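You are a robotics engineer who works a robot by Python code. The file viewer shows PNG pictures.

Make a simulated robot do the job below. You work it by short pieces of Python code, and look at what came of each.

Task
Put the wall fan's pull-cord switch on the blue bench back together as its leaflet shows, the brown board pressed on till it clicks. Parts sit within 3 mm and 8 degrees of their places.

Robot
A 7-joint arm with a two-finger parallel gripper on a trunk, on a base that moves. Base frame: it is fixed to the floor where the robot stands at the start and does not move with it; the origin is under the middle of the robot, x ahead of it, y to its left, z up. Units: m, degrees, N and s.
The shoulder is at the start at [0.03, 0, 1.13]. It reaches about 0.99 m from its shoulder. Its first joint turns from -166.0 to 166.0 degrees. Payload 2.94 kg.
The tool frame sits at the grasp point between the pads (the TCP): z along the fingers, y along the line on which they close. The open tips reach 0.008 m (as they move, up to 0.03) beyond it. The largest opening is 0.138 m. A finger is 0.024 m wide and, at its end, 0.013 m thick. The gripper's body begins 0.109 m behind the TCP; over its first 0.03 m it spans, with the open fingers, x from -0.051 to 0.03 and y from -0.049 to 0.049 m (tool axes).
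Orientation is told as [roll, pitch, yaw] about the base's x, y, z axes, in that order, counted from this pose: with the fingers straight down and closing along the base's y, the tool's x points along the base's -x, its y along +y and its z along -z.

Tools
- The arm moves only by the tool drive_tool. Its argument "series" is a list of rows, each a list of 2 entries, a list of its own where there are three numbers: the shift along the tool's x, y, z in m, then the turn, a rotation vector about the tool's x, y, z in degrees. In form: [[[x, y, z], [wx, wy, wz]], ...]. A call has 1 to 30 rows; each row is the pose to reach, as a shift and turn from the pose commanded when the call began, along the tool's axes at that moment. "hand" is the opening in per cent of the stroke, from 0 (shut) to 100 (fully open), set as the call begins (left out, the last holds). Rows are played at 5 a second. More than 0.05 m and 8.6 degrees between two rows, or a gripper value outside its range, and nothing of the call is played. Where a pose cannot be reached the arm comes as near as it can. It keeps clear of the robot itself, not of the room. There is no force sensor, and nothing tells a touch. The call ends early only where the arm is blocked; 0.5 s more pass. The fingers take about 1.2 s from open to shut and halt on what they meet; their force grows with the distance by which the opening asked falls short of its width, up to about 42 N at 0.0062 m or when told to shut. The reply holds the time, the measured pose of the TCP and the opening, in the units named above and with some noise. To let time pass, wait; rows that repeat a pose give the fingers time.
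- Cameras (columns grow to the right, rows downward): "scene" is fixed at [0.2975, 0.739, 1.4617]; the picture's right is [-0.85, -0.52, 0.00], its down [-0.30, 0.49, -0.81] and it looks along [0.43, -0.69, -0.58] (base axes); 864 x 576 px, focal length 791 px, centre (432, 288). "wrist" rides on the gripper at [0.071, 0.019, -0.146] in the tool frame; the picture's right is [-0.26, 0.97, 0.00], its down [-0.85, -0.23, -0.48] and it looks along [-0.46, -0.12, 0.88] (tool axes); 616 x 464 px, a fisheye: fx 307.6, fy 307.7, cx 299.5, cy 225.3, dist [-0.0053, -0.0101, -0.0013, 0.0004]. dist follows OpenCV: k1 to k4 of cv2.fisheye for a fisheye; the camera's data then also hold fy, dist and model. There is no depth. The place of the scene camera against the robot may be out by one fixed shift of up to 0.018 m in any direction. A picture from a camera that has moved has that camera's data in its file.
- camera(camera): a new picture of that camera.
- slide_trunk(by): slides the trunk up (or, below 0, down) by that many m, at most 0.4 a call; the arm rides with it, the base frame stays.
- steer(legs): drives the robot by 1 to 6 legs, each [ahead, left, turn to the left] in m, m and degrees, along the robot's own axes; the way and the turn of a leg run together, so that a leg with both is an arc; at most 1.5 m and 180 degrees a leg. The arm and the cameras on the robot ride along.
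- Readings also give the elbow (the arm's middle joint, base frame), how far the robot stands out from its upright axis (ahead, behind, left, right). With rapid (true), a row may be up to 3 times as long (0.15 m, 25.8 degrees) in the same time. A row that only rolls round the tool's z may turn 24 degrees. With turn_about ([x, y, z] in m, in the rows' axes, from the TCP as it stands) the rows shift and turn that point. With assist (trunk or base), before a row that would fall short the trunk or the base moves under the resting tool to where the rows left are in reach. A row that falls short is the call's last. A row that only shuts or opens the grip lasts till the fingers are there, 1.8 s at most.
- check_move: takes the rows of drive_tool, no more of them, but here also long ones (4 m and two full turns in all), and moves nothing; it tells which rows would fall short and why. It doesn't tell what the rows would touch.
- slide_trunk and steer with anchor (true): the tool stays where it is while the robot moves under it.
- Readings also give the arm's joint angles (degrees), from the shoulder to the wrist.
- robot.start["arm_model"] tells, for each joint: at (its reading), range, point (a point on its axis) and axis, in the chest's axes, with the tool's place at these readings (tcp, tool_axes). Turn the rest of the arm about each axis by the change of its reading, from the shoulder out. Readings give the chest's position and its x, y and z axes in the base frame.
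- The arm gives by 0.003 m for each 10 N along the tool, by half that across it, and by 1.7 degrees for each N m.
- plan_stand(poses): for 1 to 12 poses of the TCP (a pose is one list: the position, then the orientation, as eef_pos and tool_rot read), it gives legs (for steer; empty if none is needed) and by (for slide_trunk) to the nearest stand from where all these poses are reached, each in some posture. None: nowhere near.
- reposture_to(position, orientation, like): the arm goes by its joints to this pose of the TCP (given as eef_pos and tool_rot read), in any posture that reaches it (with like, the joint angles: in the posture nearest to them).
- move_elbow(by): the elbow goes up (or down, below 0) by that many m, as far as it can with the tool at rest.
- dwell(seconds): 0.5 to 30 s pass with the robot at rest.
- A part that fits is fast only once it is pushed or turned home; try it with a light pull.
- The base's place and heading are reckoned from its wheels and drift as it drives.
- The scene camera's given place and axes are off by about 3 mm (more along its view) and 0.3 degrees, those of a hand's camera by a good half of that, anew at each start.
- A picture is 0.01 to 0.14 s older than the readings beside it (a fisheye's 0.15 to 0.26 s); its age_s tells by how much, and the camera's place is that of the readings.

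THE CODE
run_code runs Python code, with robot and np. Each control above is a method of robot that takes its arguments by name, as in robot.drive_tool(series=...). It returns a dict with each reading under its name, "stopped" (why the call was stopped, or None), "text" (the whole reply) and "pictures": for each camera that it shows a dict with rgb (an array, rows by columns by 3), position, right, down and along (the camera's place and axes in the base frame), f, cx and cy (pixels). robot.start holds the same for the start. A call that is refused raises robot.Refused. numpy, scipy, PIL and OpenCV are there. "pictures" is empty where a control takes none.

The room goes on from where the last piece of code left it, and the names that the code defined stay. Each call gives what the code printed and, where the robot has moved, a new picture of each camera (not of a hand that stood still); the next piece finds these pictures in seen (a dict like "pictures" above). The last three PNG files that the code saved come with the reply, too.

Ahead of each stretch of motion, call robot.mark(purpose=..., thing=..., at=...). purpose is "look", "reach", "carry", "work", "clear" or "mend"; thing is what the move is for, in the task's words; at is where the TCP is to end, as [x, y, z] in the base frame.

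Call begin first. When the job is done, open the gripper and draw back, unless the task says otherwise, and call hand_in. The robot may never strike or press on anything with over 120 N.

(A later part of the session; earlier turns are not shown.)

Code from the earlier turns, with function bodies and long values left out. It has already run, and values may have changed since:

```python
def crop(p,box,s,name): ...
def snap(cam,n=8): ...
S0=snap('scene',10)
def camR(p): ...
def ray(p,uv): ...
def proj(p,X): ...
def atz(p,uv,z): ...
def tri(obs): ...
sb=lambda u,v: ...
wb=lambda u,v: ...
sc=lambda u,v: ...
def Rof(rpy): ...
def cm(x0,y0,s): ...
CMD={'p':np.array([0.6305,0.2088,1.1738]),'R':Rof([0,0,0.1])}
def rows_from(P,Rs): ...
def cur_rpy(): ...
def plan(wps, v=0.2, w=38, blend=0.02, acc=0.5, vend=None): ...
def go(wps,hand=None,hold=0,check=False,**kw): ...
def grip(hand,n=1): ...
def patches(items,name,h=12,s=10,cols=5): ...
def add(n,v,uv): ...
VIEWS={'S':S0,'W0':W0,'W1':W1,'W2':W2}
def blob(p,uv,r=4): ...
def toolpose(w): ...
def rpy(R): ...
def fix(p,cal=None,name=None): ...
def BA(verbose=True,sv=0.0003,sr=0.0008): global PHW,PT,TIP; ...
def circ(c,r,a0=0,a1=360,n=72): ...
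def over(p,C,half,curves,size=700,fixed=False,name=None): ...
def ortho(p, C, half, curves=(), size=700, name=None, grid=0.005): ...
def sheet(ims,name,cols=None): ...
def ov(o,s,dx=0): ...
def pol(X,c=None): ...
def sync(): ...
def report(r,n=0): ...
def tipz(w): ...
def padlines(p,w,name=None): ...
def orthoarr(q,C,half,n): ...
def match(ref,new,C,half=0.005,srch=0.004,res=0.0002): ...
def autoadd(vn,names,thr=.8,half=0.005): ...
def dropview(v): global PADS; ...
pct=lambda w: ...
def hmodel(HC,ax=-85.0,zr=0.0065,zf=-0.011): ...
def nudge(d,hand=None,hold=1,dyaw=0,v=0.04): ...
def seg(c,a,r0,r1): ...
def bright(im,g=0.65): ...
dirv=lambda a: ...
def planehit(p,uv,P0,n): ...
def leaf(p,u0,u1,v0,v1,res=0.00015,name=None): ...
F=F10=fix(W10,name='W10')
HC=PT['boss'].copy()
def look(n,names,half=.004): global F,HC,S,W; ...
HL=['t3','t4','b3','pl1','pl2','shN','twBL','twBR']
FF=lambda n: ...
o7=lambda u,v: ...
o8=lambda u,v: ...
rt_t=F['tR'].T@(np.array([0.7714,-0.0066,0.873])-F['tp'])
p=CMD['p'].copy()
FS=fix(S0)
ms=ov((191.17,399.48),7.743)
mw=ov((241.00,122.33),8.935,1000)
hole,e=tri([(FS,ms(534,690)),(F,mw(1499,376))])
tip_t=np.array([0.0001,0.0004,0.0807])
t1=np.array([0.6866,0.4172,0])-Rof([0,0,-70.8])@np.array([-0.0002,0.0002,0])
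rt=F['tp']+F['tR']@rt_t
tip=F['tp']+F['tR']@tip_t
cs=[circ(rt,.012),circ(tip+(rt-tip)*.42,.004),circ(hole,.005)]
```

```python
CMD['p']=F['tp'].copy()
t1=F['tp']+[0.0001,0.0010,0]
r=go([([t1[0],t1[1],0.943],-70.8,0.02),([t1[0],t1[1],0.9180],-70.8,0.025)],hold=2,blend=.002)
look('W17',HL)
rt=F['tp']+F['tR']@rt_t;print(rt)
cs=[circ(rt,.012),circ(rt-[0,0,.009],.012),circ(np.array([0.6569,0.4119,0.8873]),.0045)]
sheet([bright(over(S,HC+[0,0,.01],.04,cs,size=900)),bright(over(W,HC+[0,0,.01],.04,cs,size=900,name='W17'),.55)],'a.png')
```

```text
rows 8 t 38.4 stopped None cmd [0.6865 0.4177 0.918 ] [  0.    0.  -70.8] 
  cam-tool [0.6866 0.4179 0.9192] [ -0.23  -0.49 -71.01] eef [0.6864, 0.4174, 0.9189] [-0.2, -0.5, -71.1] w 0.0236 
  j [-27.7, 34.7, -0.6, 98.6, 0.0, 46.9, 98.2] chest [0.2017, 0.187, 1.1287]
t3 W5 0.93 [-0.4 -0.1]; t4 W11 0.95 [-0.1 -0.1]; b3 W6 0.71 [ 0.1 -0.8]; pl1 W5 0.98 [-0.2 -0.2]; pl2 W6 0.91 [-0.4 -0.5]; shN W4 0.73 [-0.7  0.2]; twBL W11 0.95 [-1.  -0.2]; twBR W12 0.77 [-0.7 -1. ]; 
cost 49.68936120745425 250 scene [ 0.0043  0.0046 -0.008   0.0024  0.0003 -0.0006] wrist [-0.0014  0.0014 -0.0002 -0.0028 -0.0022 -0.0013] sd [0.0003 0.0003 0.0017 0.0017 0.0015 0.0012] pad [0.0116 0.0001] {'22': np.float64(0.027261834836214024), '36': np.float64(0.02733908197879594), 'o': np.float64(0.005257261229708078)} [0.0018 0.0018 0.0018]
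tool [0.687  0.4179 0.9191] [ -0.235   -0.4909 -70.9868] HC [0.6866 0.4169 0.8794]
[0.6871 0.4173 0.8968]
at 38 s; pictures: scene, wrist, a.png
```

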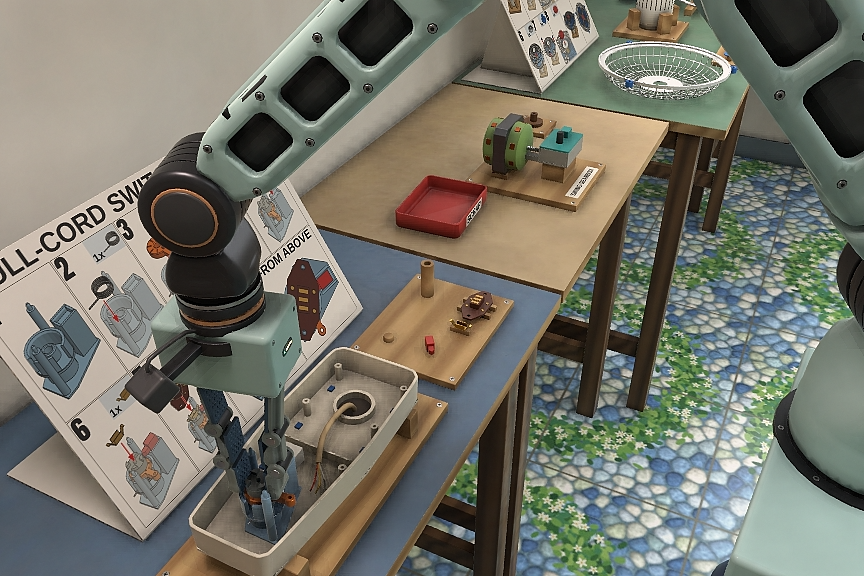

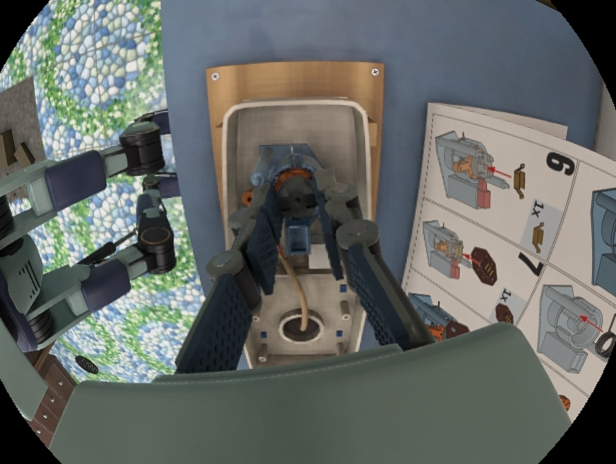

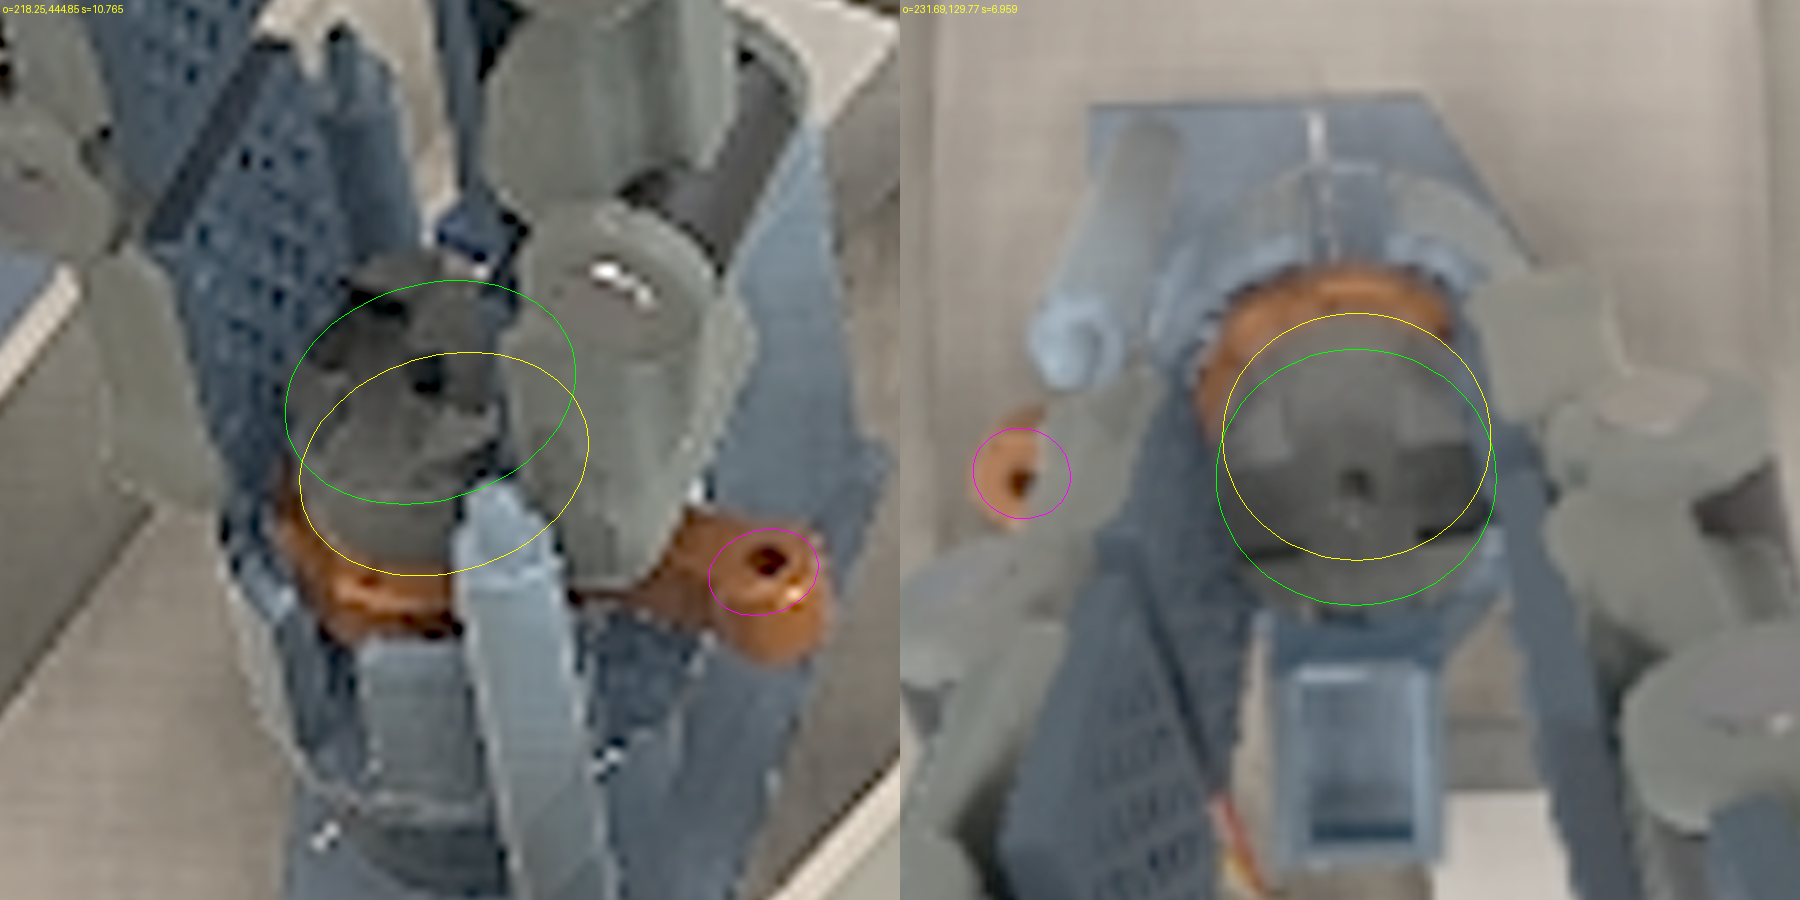

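```python
FS=fix(S0)
X,e=tri([(FS,ov((218.25,444.85),10.765)(768,561)),(F,ov((231.69,129.77),6.959,900)(1022,483))]);print('eye now',pol(X),e)
X,e=tri([(FS,ov((216.42,437.03),10.659)(779,641)),(FF('W16'),ov((245.34,130.41),8.594,900)(987,440))]);print('eye before',pol(X),e)
robot.mark(purpose="work",thing="grey rotor",at=list(map(float,CMD['p'])))
p=CMD['p']+[-0.0003,-0.0002,-0.001]
r=go([(p,-70.8,0.01),(p,-77.0,0.04)],hold=2,blend=0)
look('W18',HL)
rt=F['tp']+F['tR']@rt_t;print(rt)
cs=[circ(rt,.012),circ(rt-[0,0,.009],.012),circ(HC+dirv(185)*.03+[0,0,.009],.0045)]
sheet([bright(over(S,HC+[0,0,.01],.04,cs,size=900)),bright(over(W,HC+[0,0,.01],.04,cs,size=900,name='W18'),.55)],'a.png')
```

```text
eye now r=30.1 a=-169.0 X=[0.657  0.4112 0.8879] [array([-0. ,  0.1]), array([-0. ,  0.1])]
eye before r=30.2 a=-169.9 X=[0.6568 0.4116 0.8881] [array([-0.1,  0.1]), array([-0.1,  0.2])]
rows 8 t 40.2 stopped None cmd [0.6862 0.4175 0.917 ] [  0.   0. -77.] 
  cam-tool [0.6867 0.4179 0.9192] [ -0.09  -0.21 -76.87] eef [0.6857, 0.4192, 0.9194] [-0.1, -0.3, -77.0] w 0.0236 
  j [-28.6, 34.7, -2.0, 98.8, 1.4, 46.7, 102.9] chest [0.2016, 0.187, 1.1287]
t3 W5 0.94 [0.2 0.7]; t4 W11 0.95 [0.5 0.8]; b3 W6 0.45 [ 0.2 -0. ]; pl1 W5 0.96 [0.3 0.7]; pl2 W5 0.97 [0.2 0.8]; shN W4 0.67 [-0.5  1.1]; twBL W11 0.97 [0.3 0.8]; twBR W12 0.88 [0.1 0.2]; 
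cost 50.207786155563454 262 scene [ 0.0042  0.0048 -0.0079  0.0024  0.0003 -0.0006] wrist [-0.0014  0.0014 -0.0002 -0.0029 -0.0022 -0.0012] sd [0.0003 0.0003 0.0017 0.0017 0.0015 0.0012] pad [0.0116 0.0001] {'22': np.float64(0.027286390422605843), '36': np.float64(0.02735920127888529), 'o': np.float64(0.00526988141255438)} [0.0018 0.0018 0.0018]
tool [0.6864 0.4172 0.9191] [ -0.0917  -0.2185 -76.8712] HC [0.6866 0.417  0.8793]
[0.6865 0.4167 0.8968]
at 40 s; pictures: scene, wrist, a.png
```

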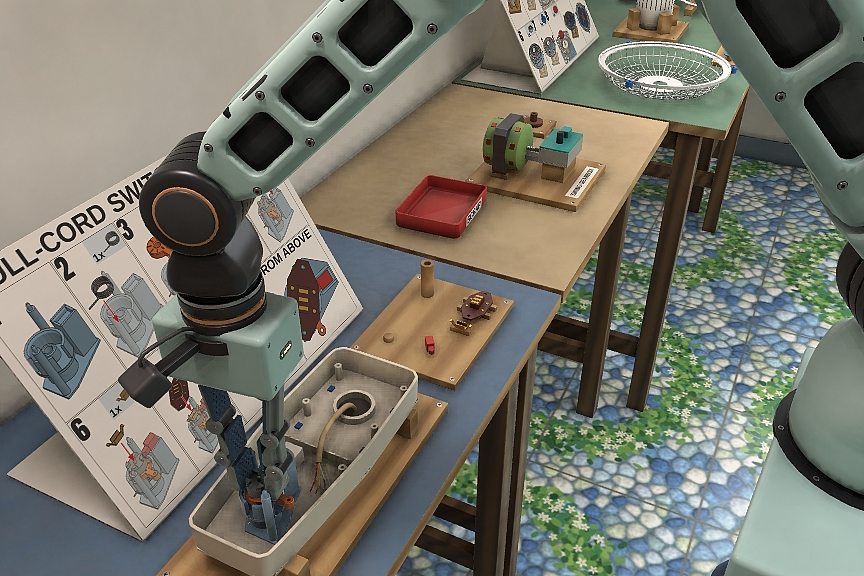

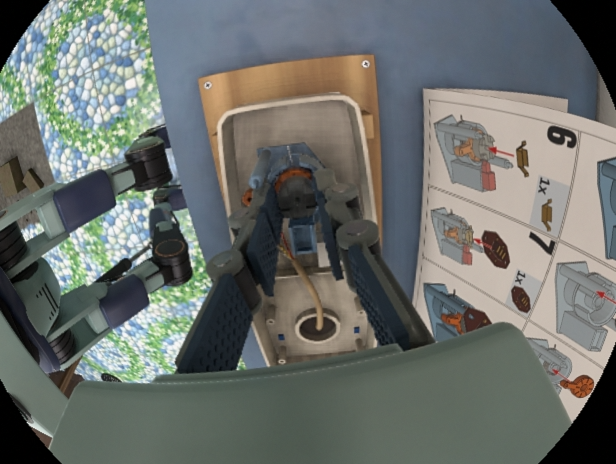

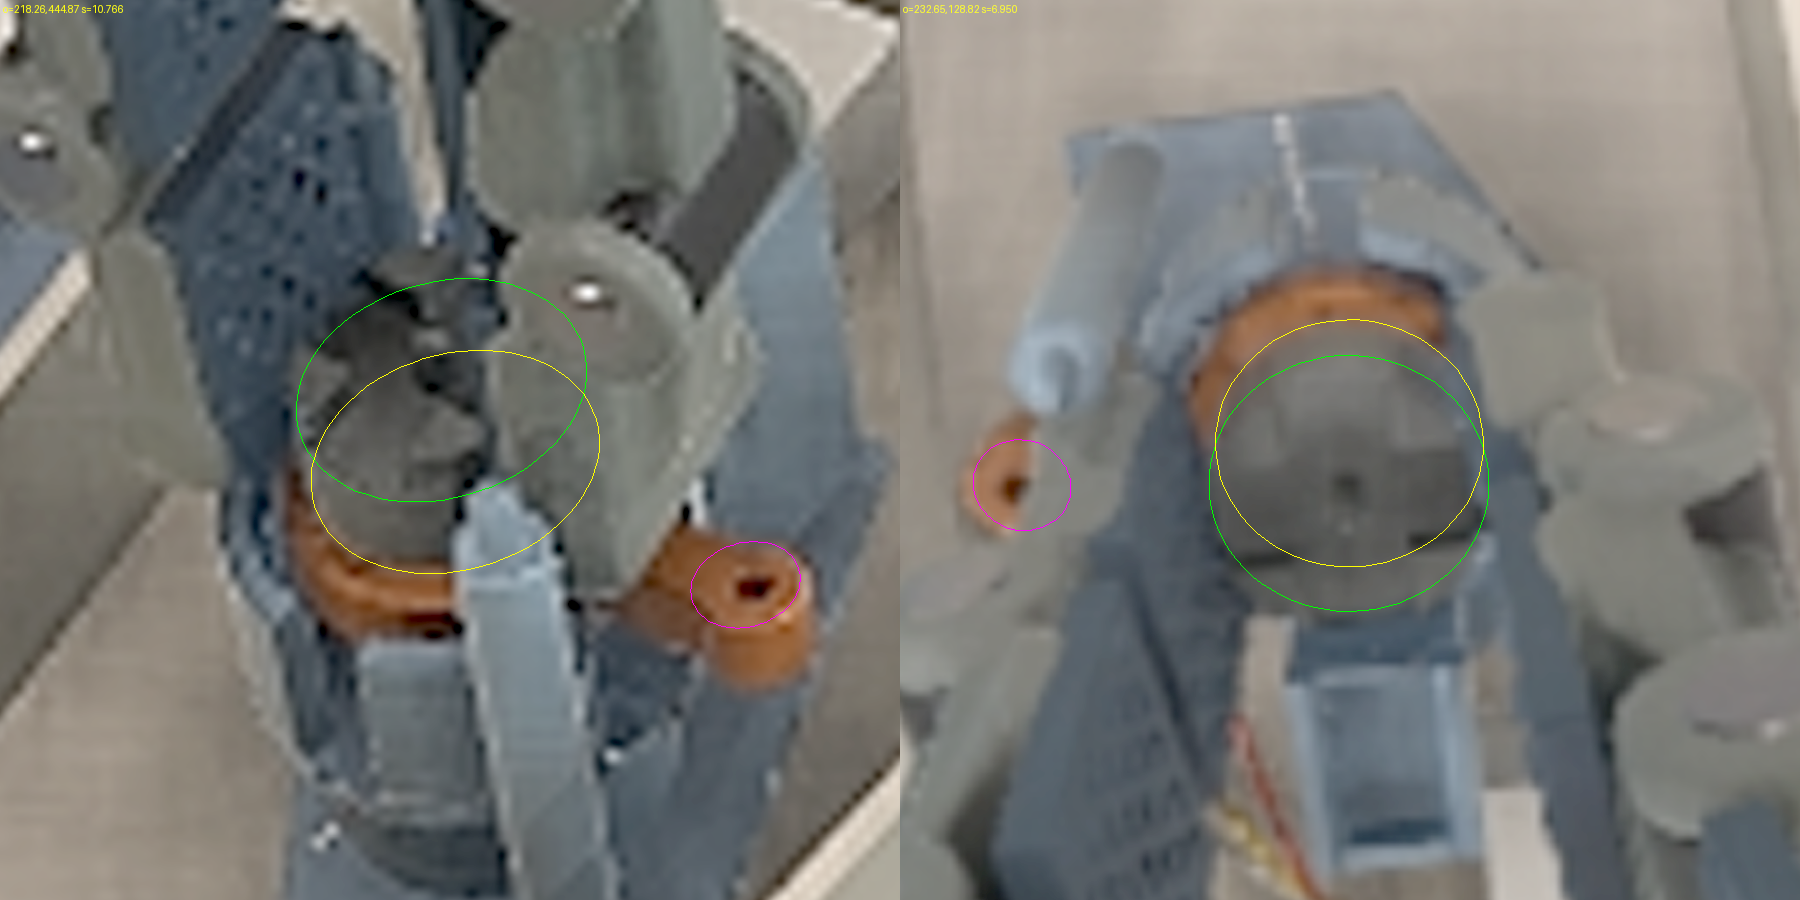

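```python
robot.mark(purpose="clear",thing="grey rotor",at=list(map(float,F['tp'])))
r=nudge([0,0,0.0018],hand=pct(0.032),hold=3)
look('W19',HL)
sheet([bright(ortho(W,[HC[0]-.005,HC[1]-0.008,z],.038,[circ(HC,.012),seg(HC,5,-.036,.02),seg(HC,95,-.05,.03)],size=900,name='W19',grid=0),.5) for z in(.9003,.893)],'a.png')
ims=[bright(ortho(VIEWS[n],[0.706,0.091,0.8255],.02,size=500,name=n)) for n in('S','W2','W3','W7','W8','W13')]
sheet(ims,'b.png',3)
ims=[bright(over(VIEWS[n],[0.706,0.091,0.819],.022,[],size=500,name=n)) for n in('S','W2','W3','W7','W8','W13')]
sheet(ims,'c.png',3)
```

```text
rows 4 t 41.1 stopped None cmd [0.6862 0.4175 0.9188] [  0.   0. -77.] 
  cam-tool [0.6868 0.4179 0.9192] [ -0.08  -0.18 -76.91] eef [0.6858, 0.4192, 0.9194] [-0.1, -0.2, -77.0] w 0.0316 
  j [-28.6, 34.6, -2.0, 98.9, 1.4, 46.7, 102.9] chest [0.2019, 0.1872, 1.1286]
t3 W5 0.93 [-0.   0.7]; t4 W11 0.95 [0.2 0.8]; b3 W6 0.65 [ 0.4 -0. ]; pl1 W5 0.97 [0.2 0.8]; pl2 W5 0.96 [0.1 0.7]; shN W4 0.66 [-0.5  0.8]; twBL W11 0.96 [0.3 0.8]; twBR W12 0.89 [0.2 0.2]; 
cost 50.92040117214721 274 scene [ 0.0042  0.0049 -0.0078  0.0024  0.0003 -0.0007] wrist [-0.0014  0.0014 -0.0002 -0.0029 -0.0022 -0.0012] sd [0.0003 0.0003 0.0017 0.0017 0.0015 0.0012] pad [0.0116 0.0001] {'22': np.float64(0.02731016018577793), '36': np.float64(0.027379197337817313), 'o': np.float64(0.005283562091860732)} [0.0018 0.0018 0.0018]
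tool [0.6866 0.4173 0.9189] [ -0.0656  -0.1983 -76.9333] HC [0.6866 0.417  0.8793]
at 41 s; pictures: scene, wrist, a.png, b.png, c.png
```

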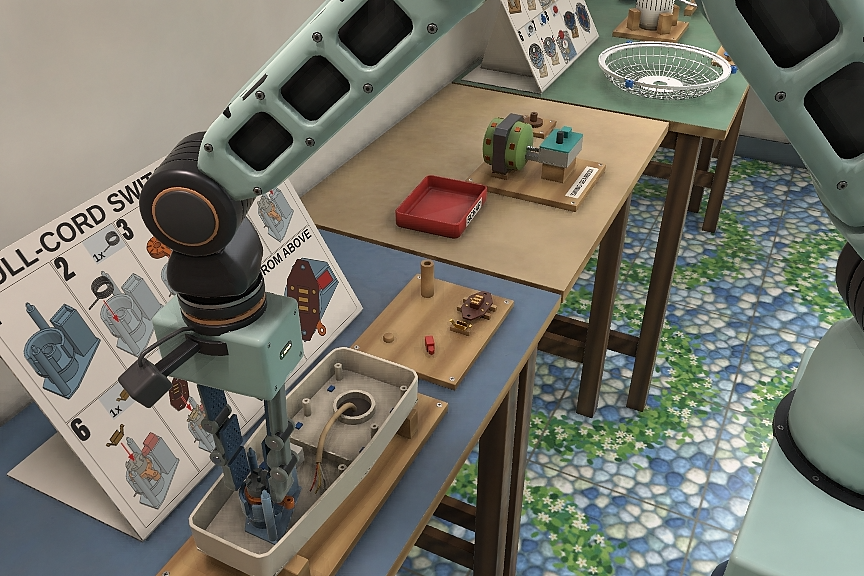

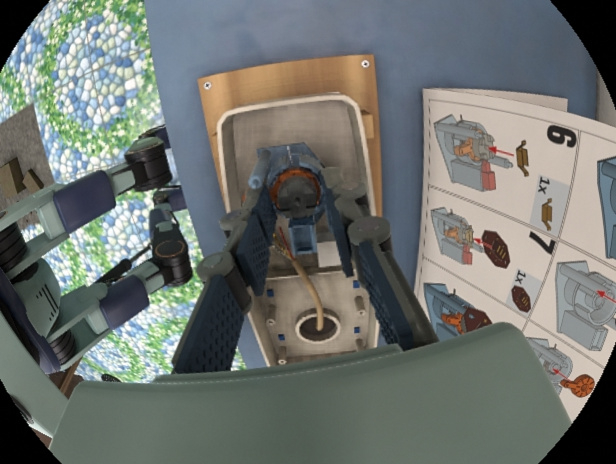

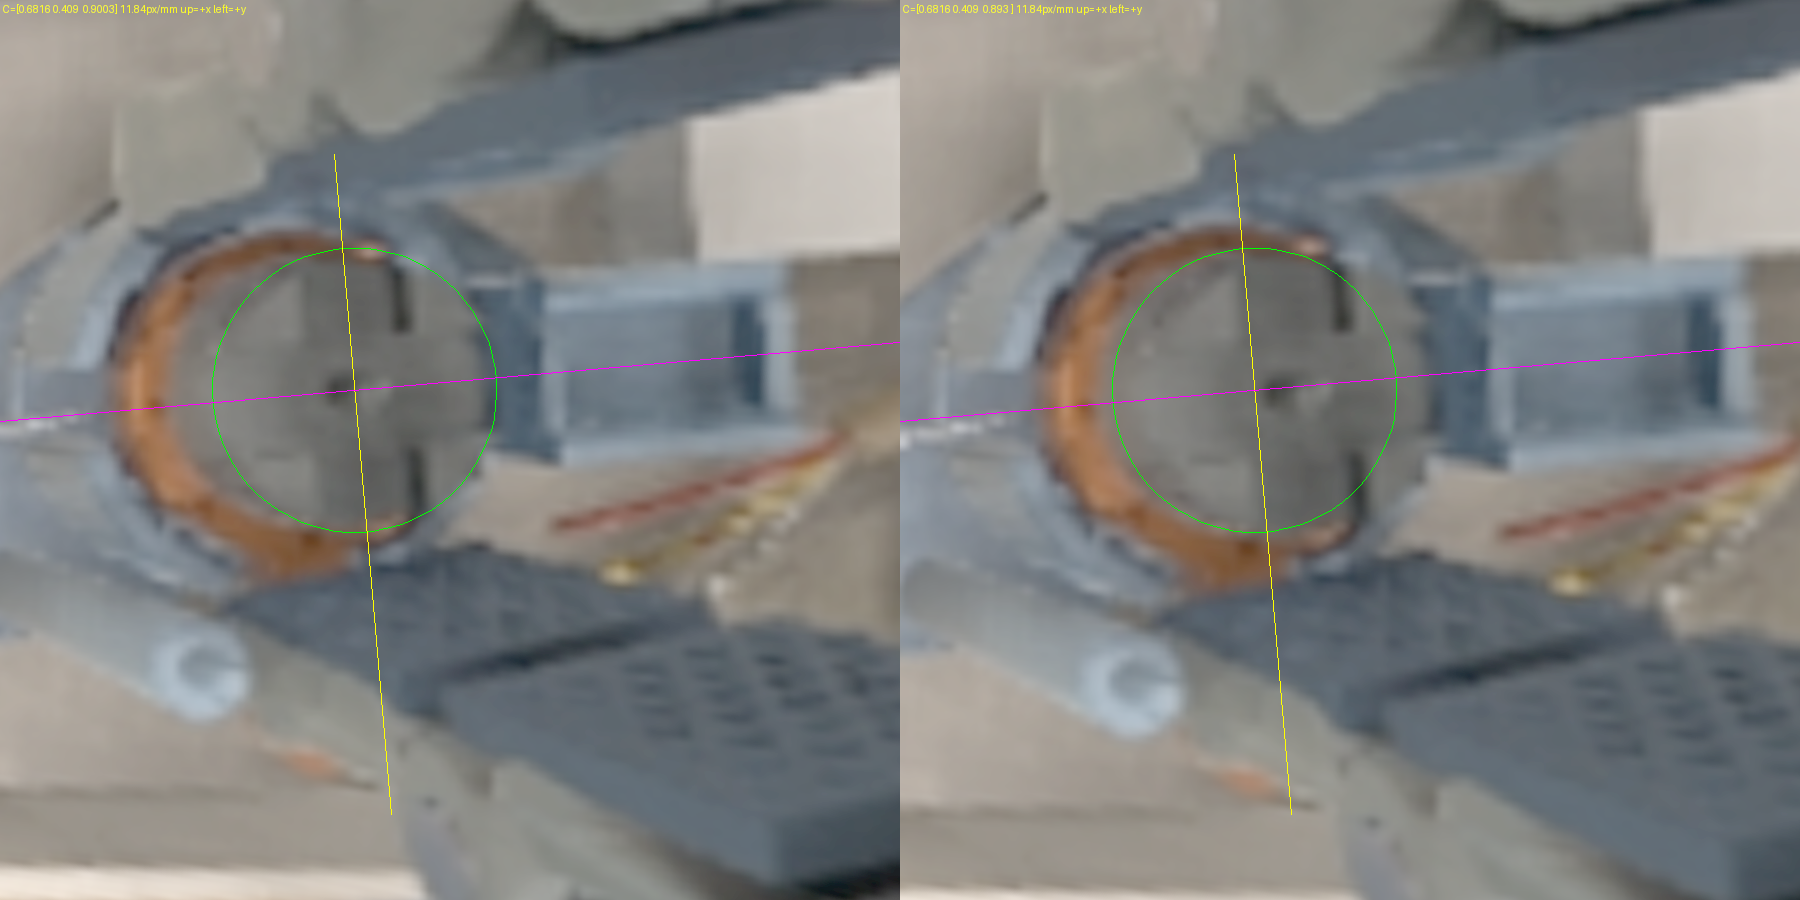

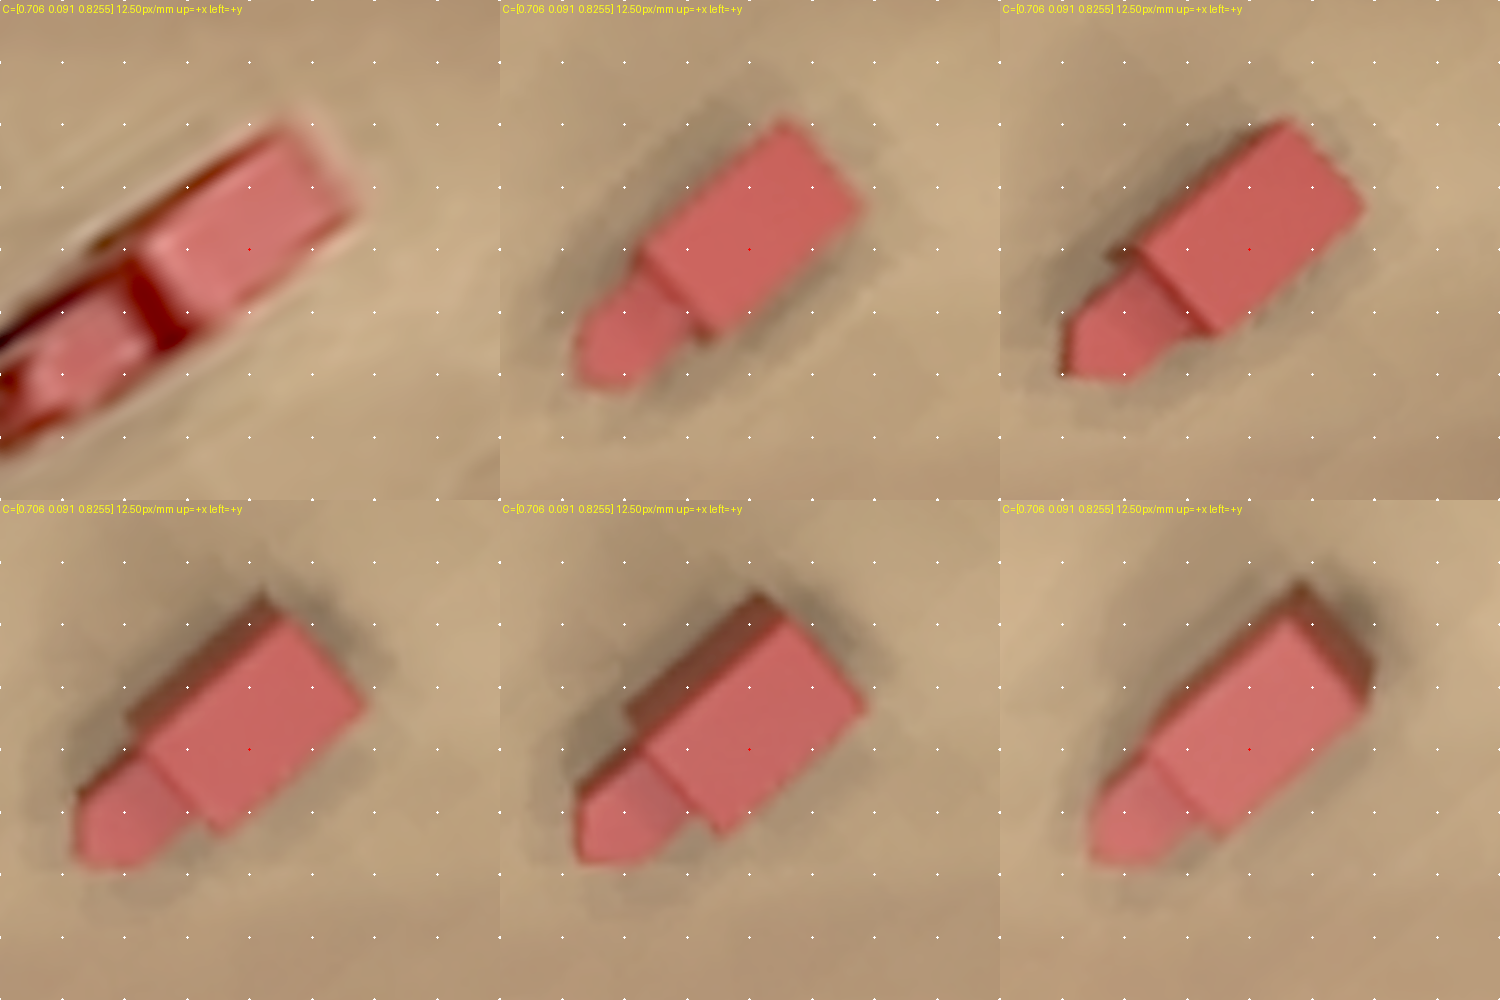

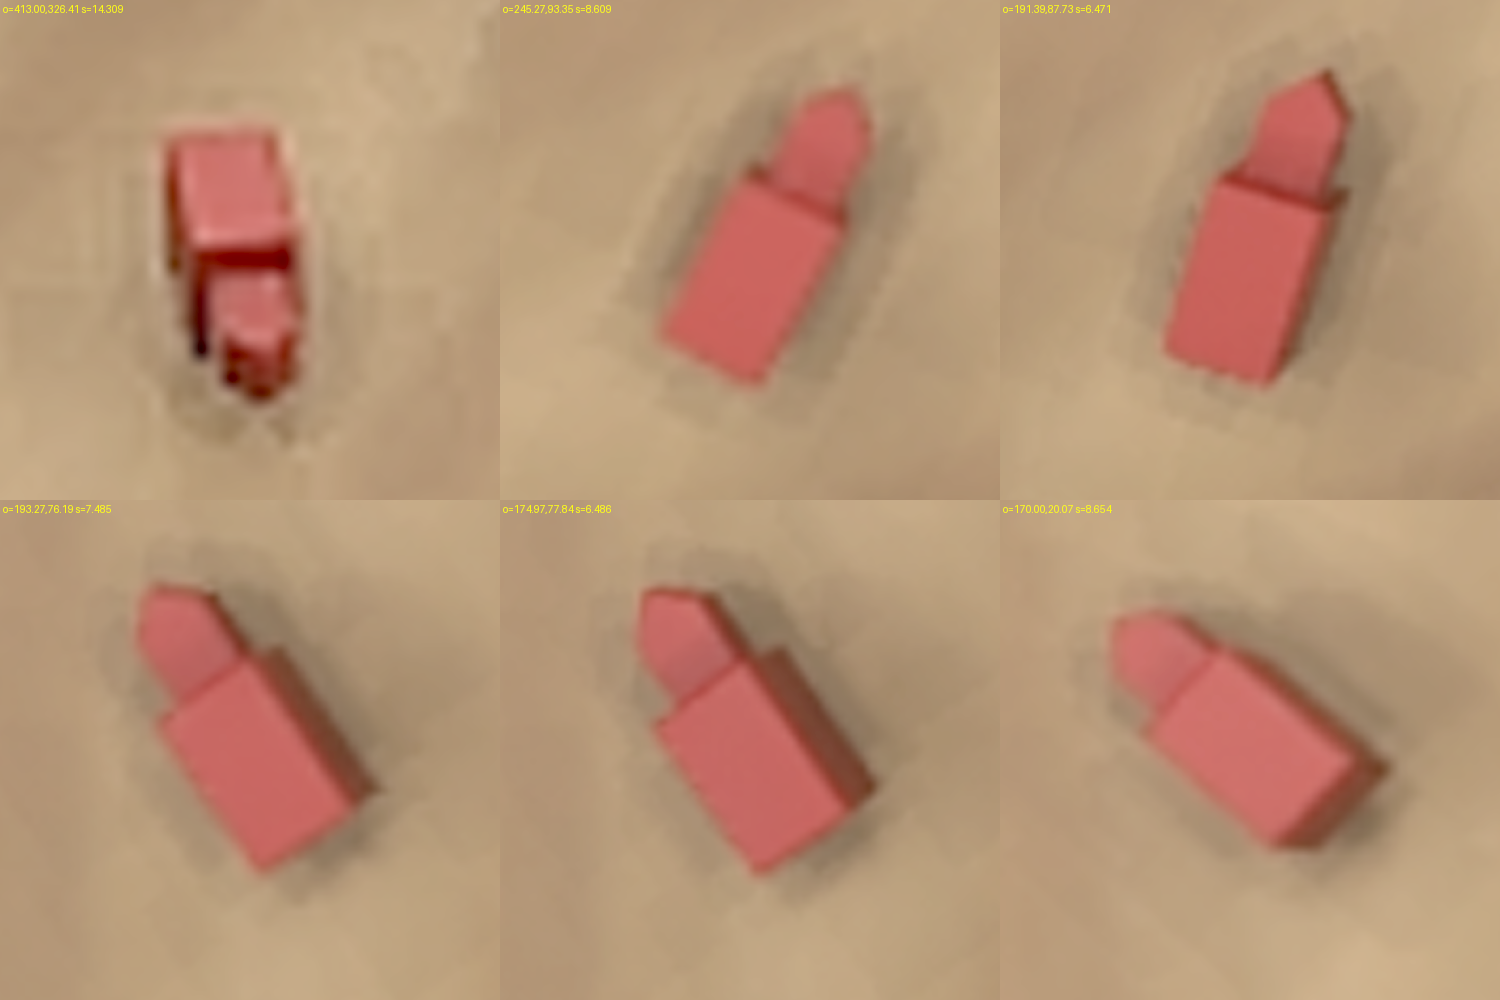

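```python
CMD['p']=F['tp'].copy()
PW=np.array([0.70784,0.0906,0.8255])
t1=PW-0.0053*dirv(131.9)
robot.mark(purpose="reach",thing="red pawl",at=[float(t1[0]),float(t1[1]),0.845])
r=go([([CMD['p'][0],CMD['p'][1],0.975],-77,0.15),([0.708,0.15,0.955],-54),([t1[0],t1[1],0.91],-48.1),([t1[0],t1[1],0.845],-48.1,0.08)],blend=0.025,hand=pct(0.028),hold=2)
PL=['s1','s2','s3','s4','bh1','bh2','lc','t1','t2']
look('W20',PL)
def rect(c,a,l,w): u=dirv(a)*l/2;v=dirv(a+90)*w/2; return np.array([c+u+v,c+u-v,c-u-v,c-u+v,c+u+v])
cs=padlines(W,r['gripper_width'],'W20')+[rect(PW,131.9,.0158,.0098)]
sheet([over(S,PW,.04,cs,size=800),over(W,PW,.03,cs,size=800,name='W20')],'a.png')
print(F['tR'].T@(PW-F['tp']))
```

```text
rows 17 t 44.7 stopped None cmd [0.7114 0.0867 0.845 ] [  0.    0.  -48.1] 
  cam-tool [0.7108 0.089  0.8461] [ -0.34  -0.24 -48.23] eef [0.7087, 0.0884, 0.8457] [-0.4, -0.2, -48.3] w 0.0277 
  j [9.7, 40.0, -2.1, 104.6, 1.5, 35.4, 35.7] chest [0.202, 0.1872, 1.1287]
s1 W3 0.89 [-0.7  2. ]; s2 W3 0.93 [-0.3  1.5]; s3 W1 0.55 [-2.6  0.5]; s4 W3 0.73 [-0.4  2.5]; bh1 W3 0.0 None; bh2 W3 0.54 [ 1.4 -3.1]; lc W9 0.98 [-1.2  1.5]; t1 W2 0.93 [-0.4  1.3]; t2 W3 0.91 [-0.3  1.3]; 
cost 52.58159515044768 284 scene [ 0.0043  0.0047 -0.0077  0.0028  0.0003 -0.0008] wrist [-0.0014  0.0014 -0.0001 -0.0029 -0.0024 -0.001 ] sd [0.0003 0.0003 0.0017 0.0017 0.0015 0.0012] pad [0.0116 0.0001] {'22': np.float64(0.0272733135531878), '36': np.float64(0.02737194401178562), 'o': np.float64(0.005272126009504975)} [0.0018 0.0018 0.0018]
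tool [0.7112 0.0878 0.8464] [ -0.3588  -0.2571 -48.1956] HC [0.6866 0.4171 0.8794]
[ 0.0044 -0.0005  0.0209]
at 45 s; pictures: scene, wrist, a.png
```

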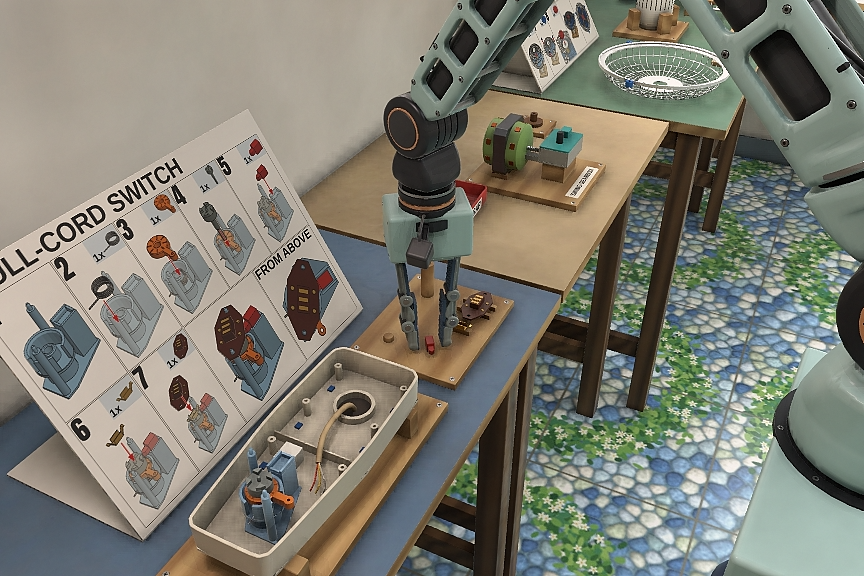

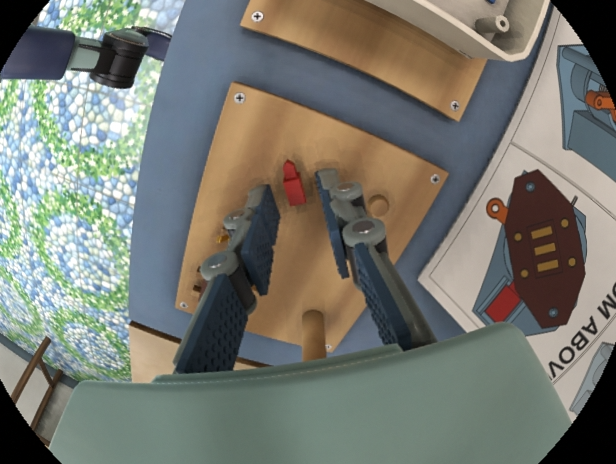

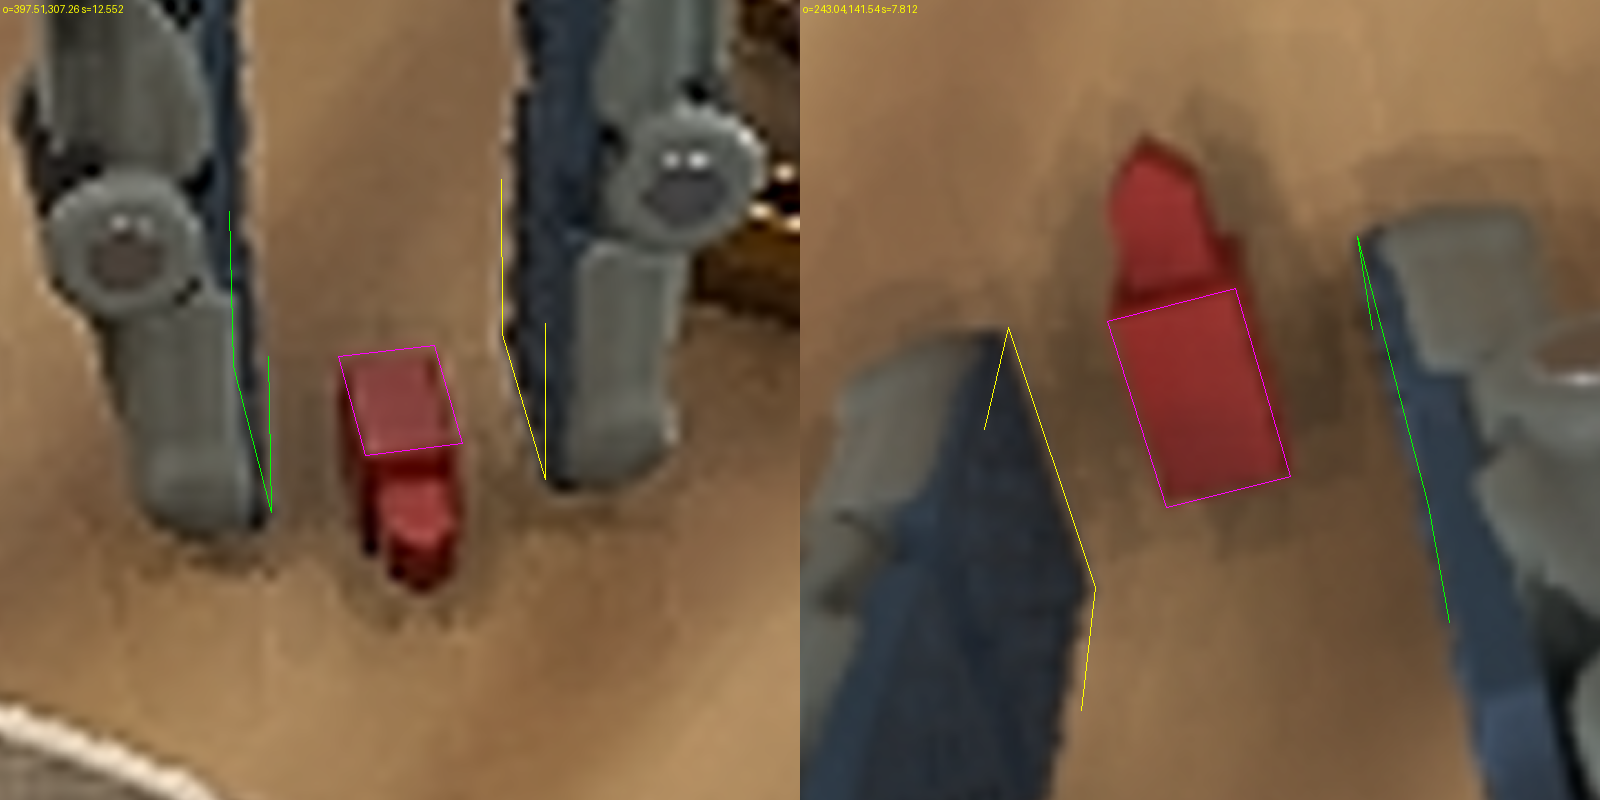

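```python
CMD['p']=F['tp'].copy()
d=F['tR']@np.array([-0.0008,-0.0004,0.0018])
r=nudge(d,hand=pct(0.0062),hold=4)
look('W21',PL)
print(F['tR'].T@(PW-F['tp']))
cs=padlines(W,r['gripper_width'],'W21')+[rect(PW,131.9,.0158,.0098)]
sheet([over(S,PW,.04,cs,size=800),bright(over(W,PW,.025,cs,size=800,name='W21'))],'a.png')
ims=[bright(ortho(VIEWS[n],HC*[1,1,0]+dirv(-85)*.032+[0,0,.893],.016,[rect(HC+dirv(-85)*.0317,95,.016,.010)],size=450,name=n,grid=0)) for n in('S','W4','W6','W11','W12','W16','W17','W19')]
sheet(ims,'b.png',4)
```

```text
rows 5 t 45.8 stopped None cmd [0.7114 0.0869 0.8446] [  0.    0.  -48.1] 
  cam-tool [0.7125 0.0877 0.8435] [ -0.38  -0.23 -48.23] eef [0.7106, 0.0872, 0.8448] [-0.4, -0.2, -48.3] w 0.01 
  j [9.9, 40.4, -2.0, 104.3, 1.5, 35.4, 35.5] chest [0.2019, 0.1872, 1.1287]
s1 W3 0.9 [0.5 1.1]; s2 W20 0.97 [0.7 0.7]; s3 W1 0.57 [-1.4  0.7]; s4 W3 0.77 [0.8 1.8]; bh1 W3 0.28 [-2.9  3.4]; bh2 W3 0.0 None; lc W9 0.97 [-0.3  1. ]; t1 W20 0.97 [0.8 0.7]; t2 W3 0.92 [0.6 0.6]; 
cost 53.42278812596734 294 scene [ 0.0043  0.0046 -0.0077  0.003   0.0003 -0.0007] wrist [-0.0014  0.0013 -0.0001 -0.0031 -0.0024 -0.0011] sd [0.0003 0.0003 0.0017 0.0017 0.0014 0.0011] pad [0.0116 0.0001] {'22': np.float64(0.02727710186585942), '36': np.float64(0.02739202127222347), 'o': np.float64(0.005298643665367678)} [0.0018 0.0018 0.0018]
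tool [0.7118 0.0871 0.8438] [ -0.3747  -0.2299 -48.2107] HC [0.6866 0.4171 0.8794]
[ 0.0054 -0.0005  0.0183]
at 46 s; pictures: scene, wrist, a.png, b.png
```

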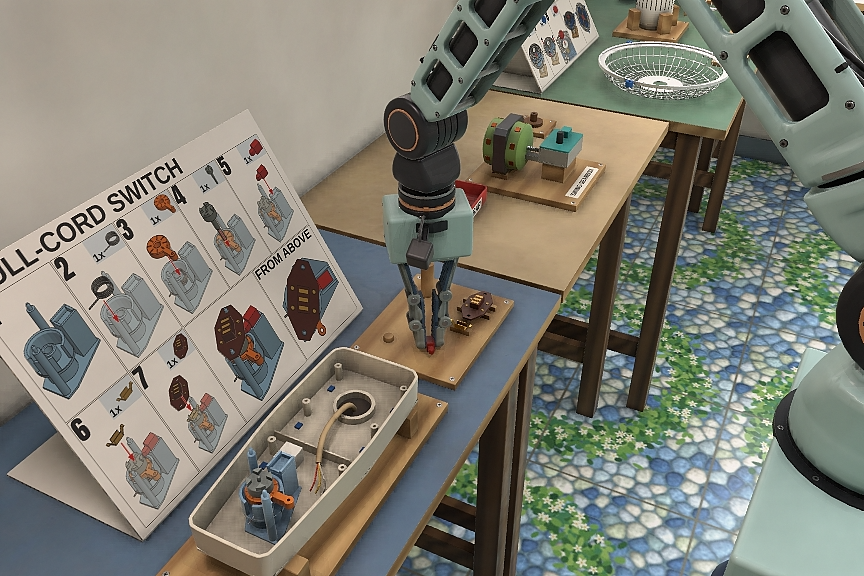

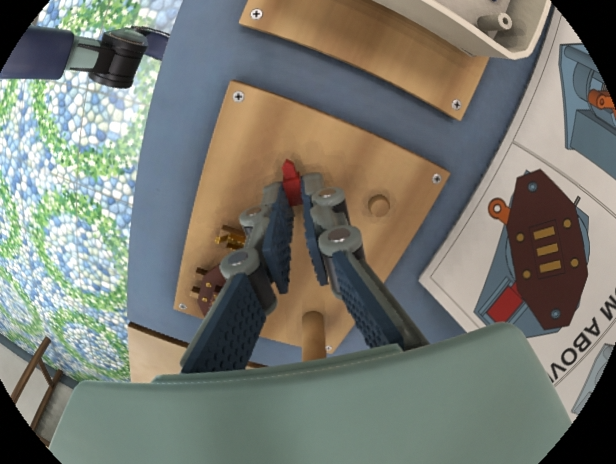

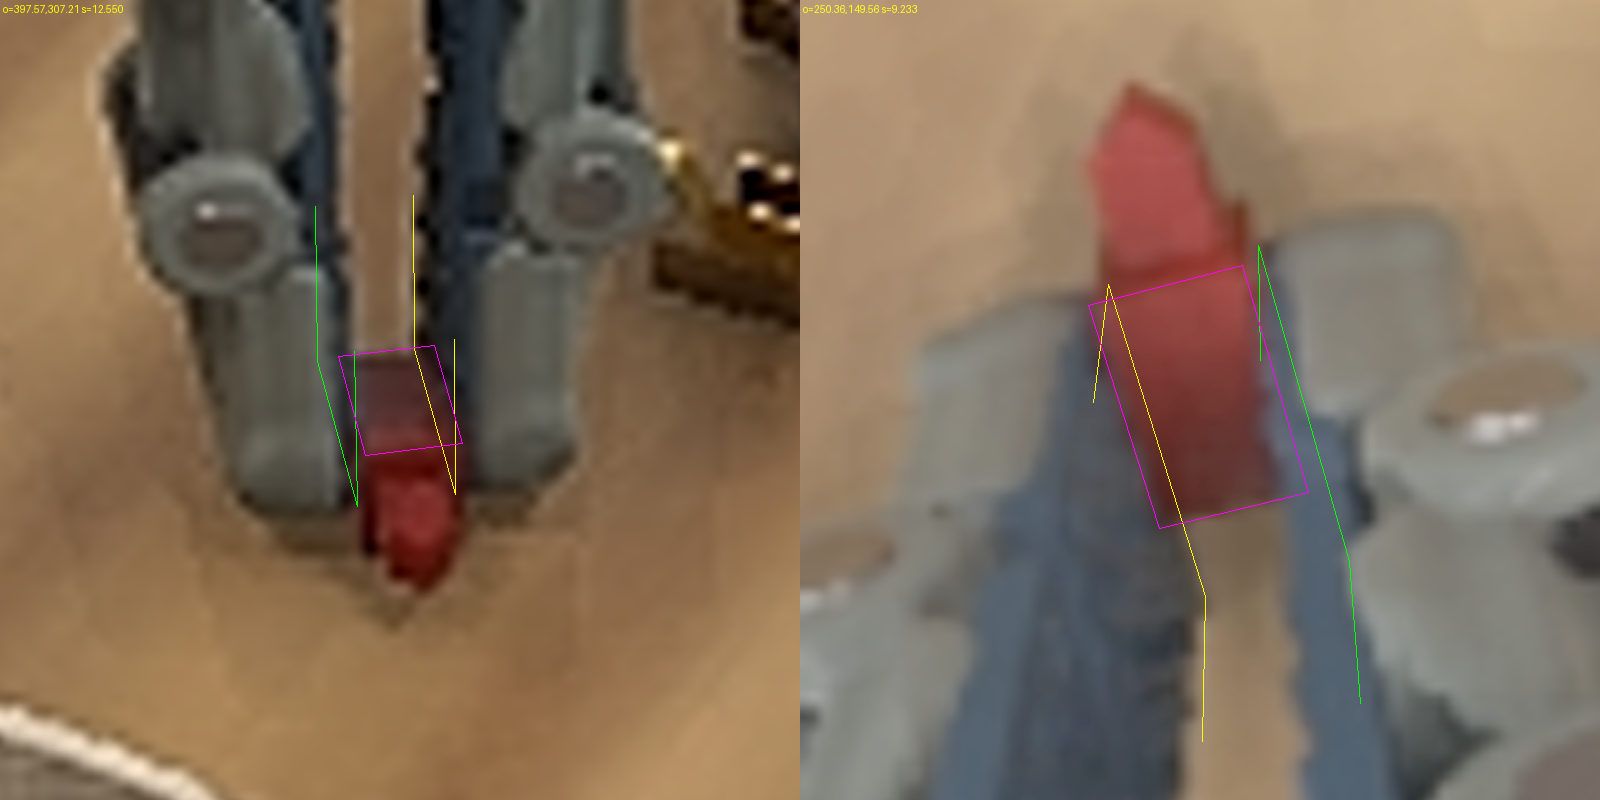

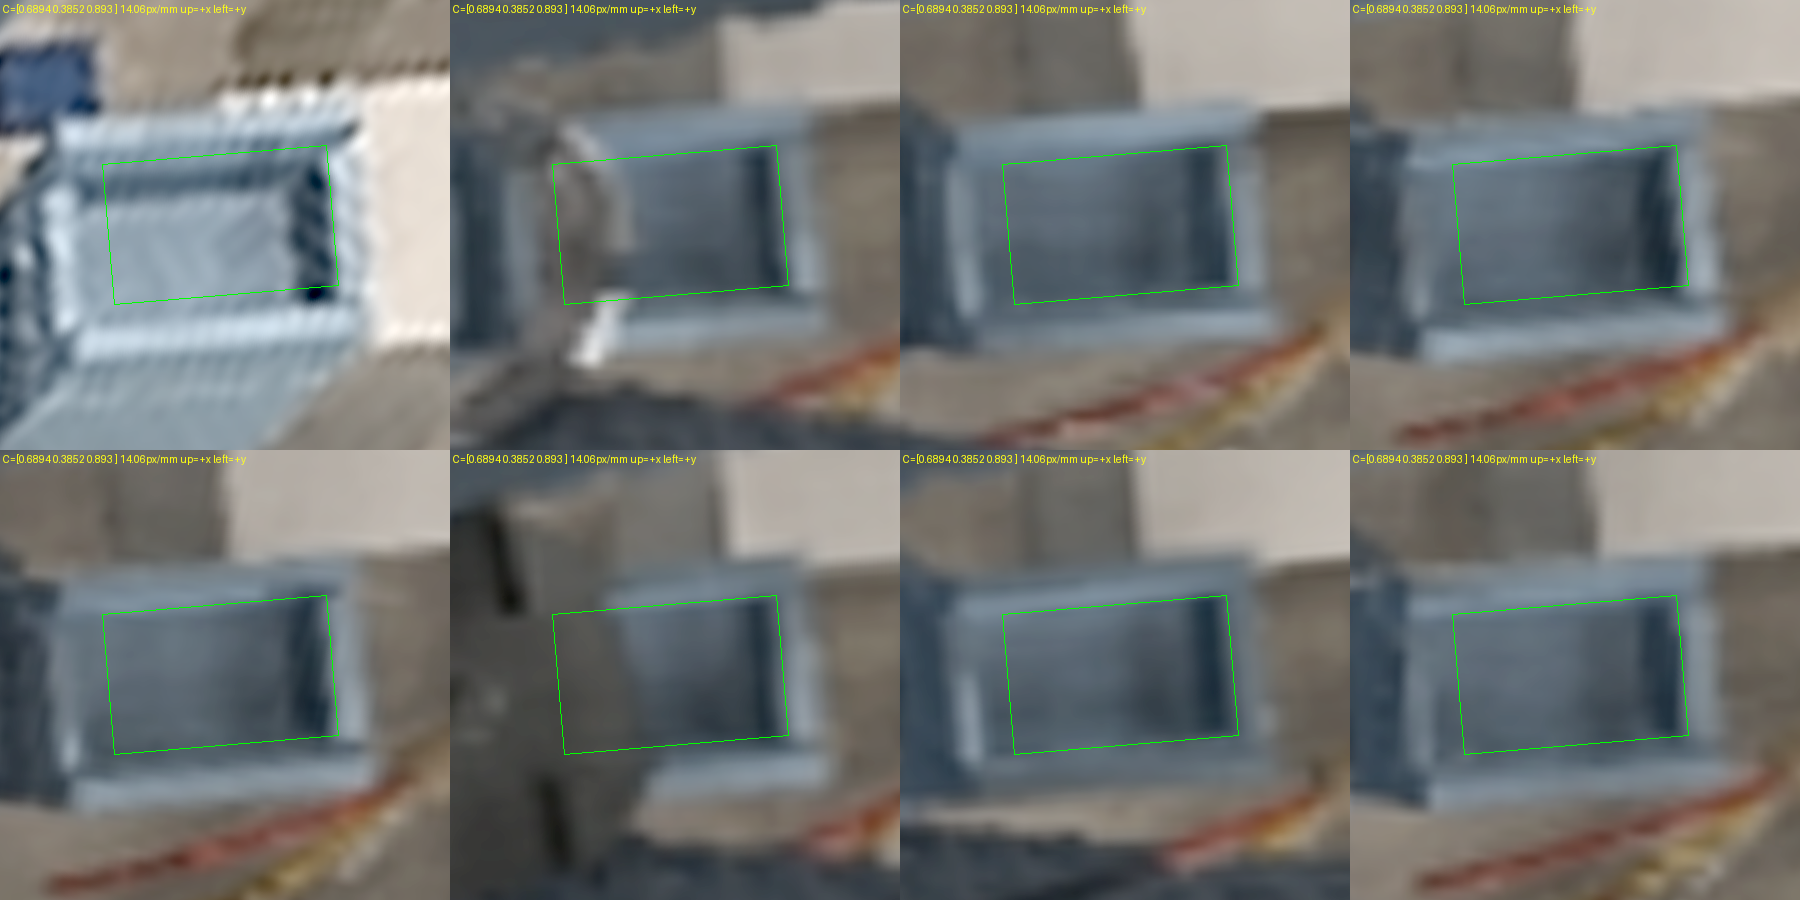

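```python
pw_t=np.array([0.0054,0.0,0.0183])
CMD['p']=F['tp'].copy();CMD['R']=Rof([-0.3,-0.2,-48.22])
def pocket(): return HC*[1,1,0]+dirv(-85)*.0315+dirv(185)*.0002
t1=pocket()-Rof([0,0,-85])@pw_t
robot.mark(purpose="carry",thing="red pawl",at=[float(t1[0]),float(t1[1]),0.9215])
r=go([([CMD['p'][0],CMD['p'][1],0.90],-48.1,0.15),([0.707,0.17,0.955],-58),([t1[0],t1[1],0.96],-85),([t1[0],t1[1],0.933],-85,0.08)],blend=0.022,hold=2)
look('W22',HL)
pw=F['tp']+F['tR']@pw_t;print(pw,pocket())
cs=[rect(pw,rpy(F['tR'])[2],.0158,.0098),rect(pw-[0,0,.014],rpy(F['tR'])[2],.0158,.0098),rect(pocket()+[0,0,.893],95,.0215,.0165),circ(HC*[1,1,0]+[0,0,.8968],.012)]
C=pocket()+[0,0.008,.9]
sheet([bright(over(S,C,.035,cs,size=900)),bright(over(W,C,.035,cs,size=900,name='W22'),.55)],'a.png')
```

```text
rows 15 t 48.9 stopped None cmd [0.6896 0.3803 0.933 ] [  0.   0. -85.] 
  cam-tool [0.6898 0.3772 0.9333] [ -0.16   0.23 -84.46] eef [0.6884, 0.3789, 0.9328] [0.0, 0.3, -84.6] w 0.01 
  j [-26.2, 31.4, -4.6, 101.8, 3.7, 47.0, 104.3] chest [0.2019, 0.1872, 1.129]
t3 W5 0.93 [ 0.9 -1. ]; t4 W11 0.94 [ 0.4 -0.9]; b3 W3 0.79 [0.7 0.6]; pl1 W5 0.98 [ 0.7 -0.4]; pl2 W6 0.81 [-3.1  1.1]; shN W4 0.75 [ 0.4 -0.5]; twBL W11 0.78 [-3.9 -1.3]; twBR W12 0.0 None; 
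cost 66.70837778973134 302 scene [ 0.0047  0.0046 -0.008   0.0027  0.0004 -0.001 ] wrist [-0.0014  0.0014 -0.0001 -0.0028 -0.0022 -0.0011] sd [0.0003 0.0003 0.0017 0.0016 0.0014 0.0011] pad [0.0116 0.0001] {'22': np.float64(0.02725544537219319), '36': np.float64(0.027382875730431702), 'o': np.float64(0.005282769889330537)} [0.0018 0.0018 0.0018]
tool [0.6896 0.3776 0.934 ] [ -0.1774   0.2663 -84.4575] HC [0.6866 0.417  0.8793]
[0.689  0.383  0.9157] [0.6892 0.3857 0.    ]
at 49 s; pictures: scene, wrist, a.png
```

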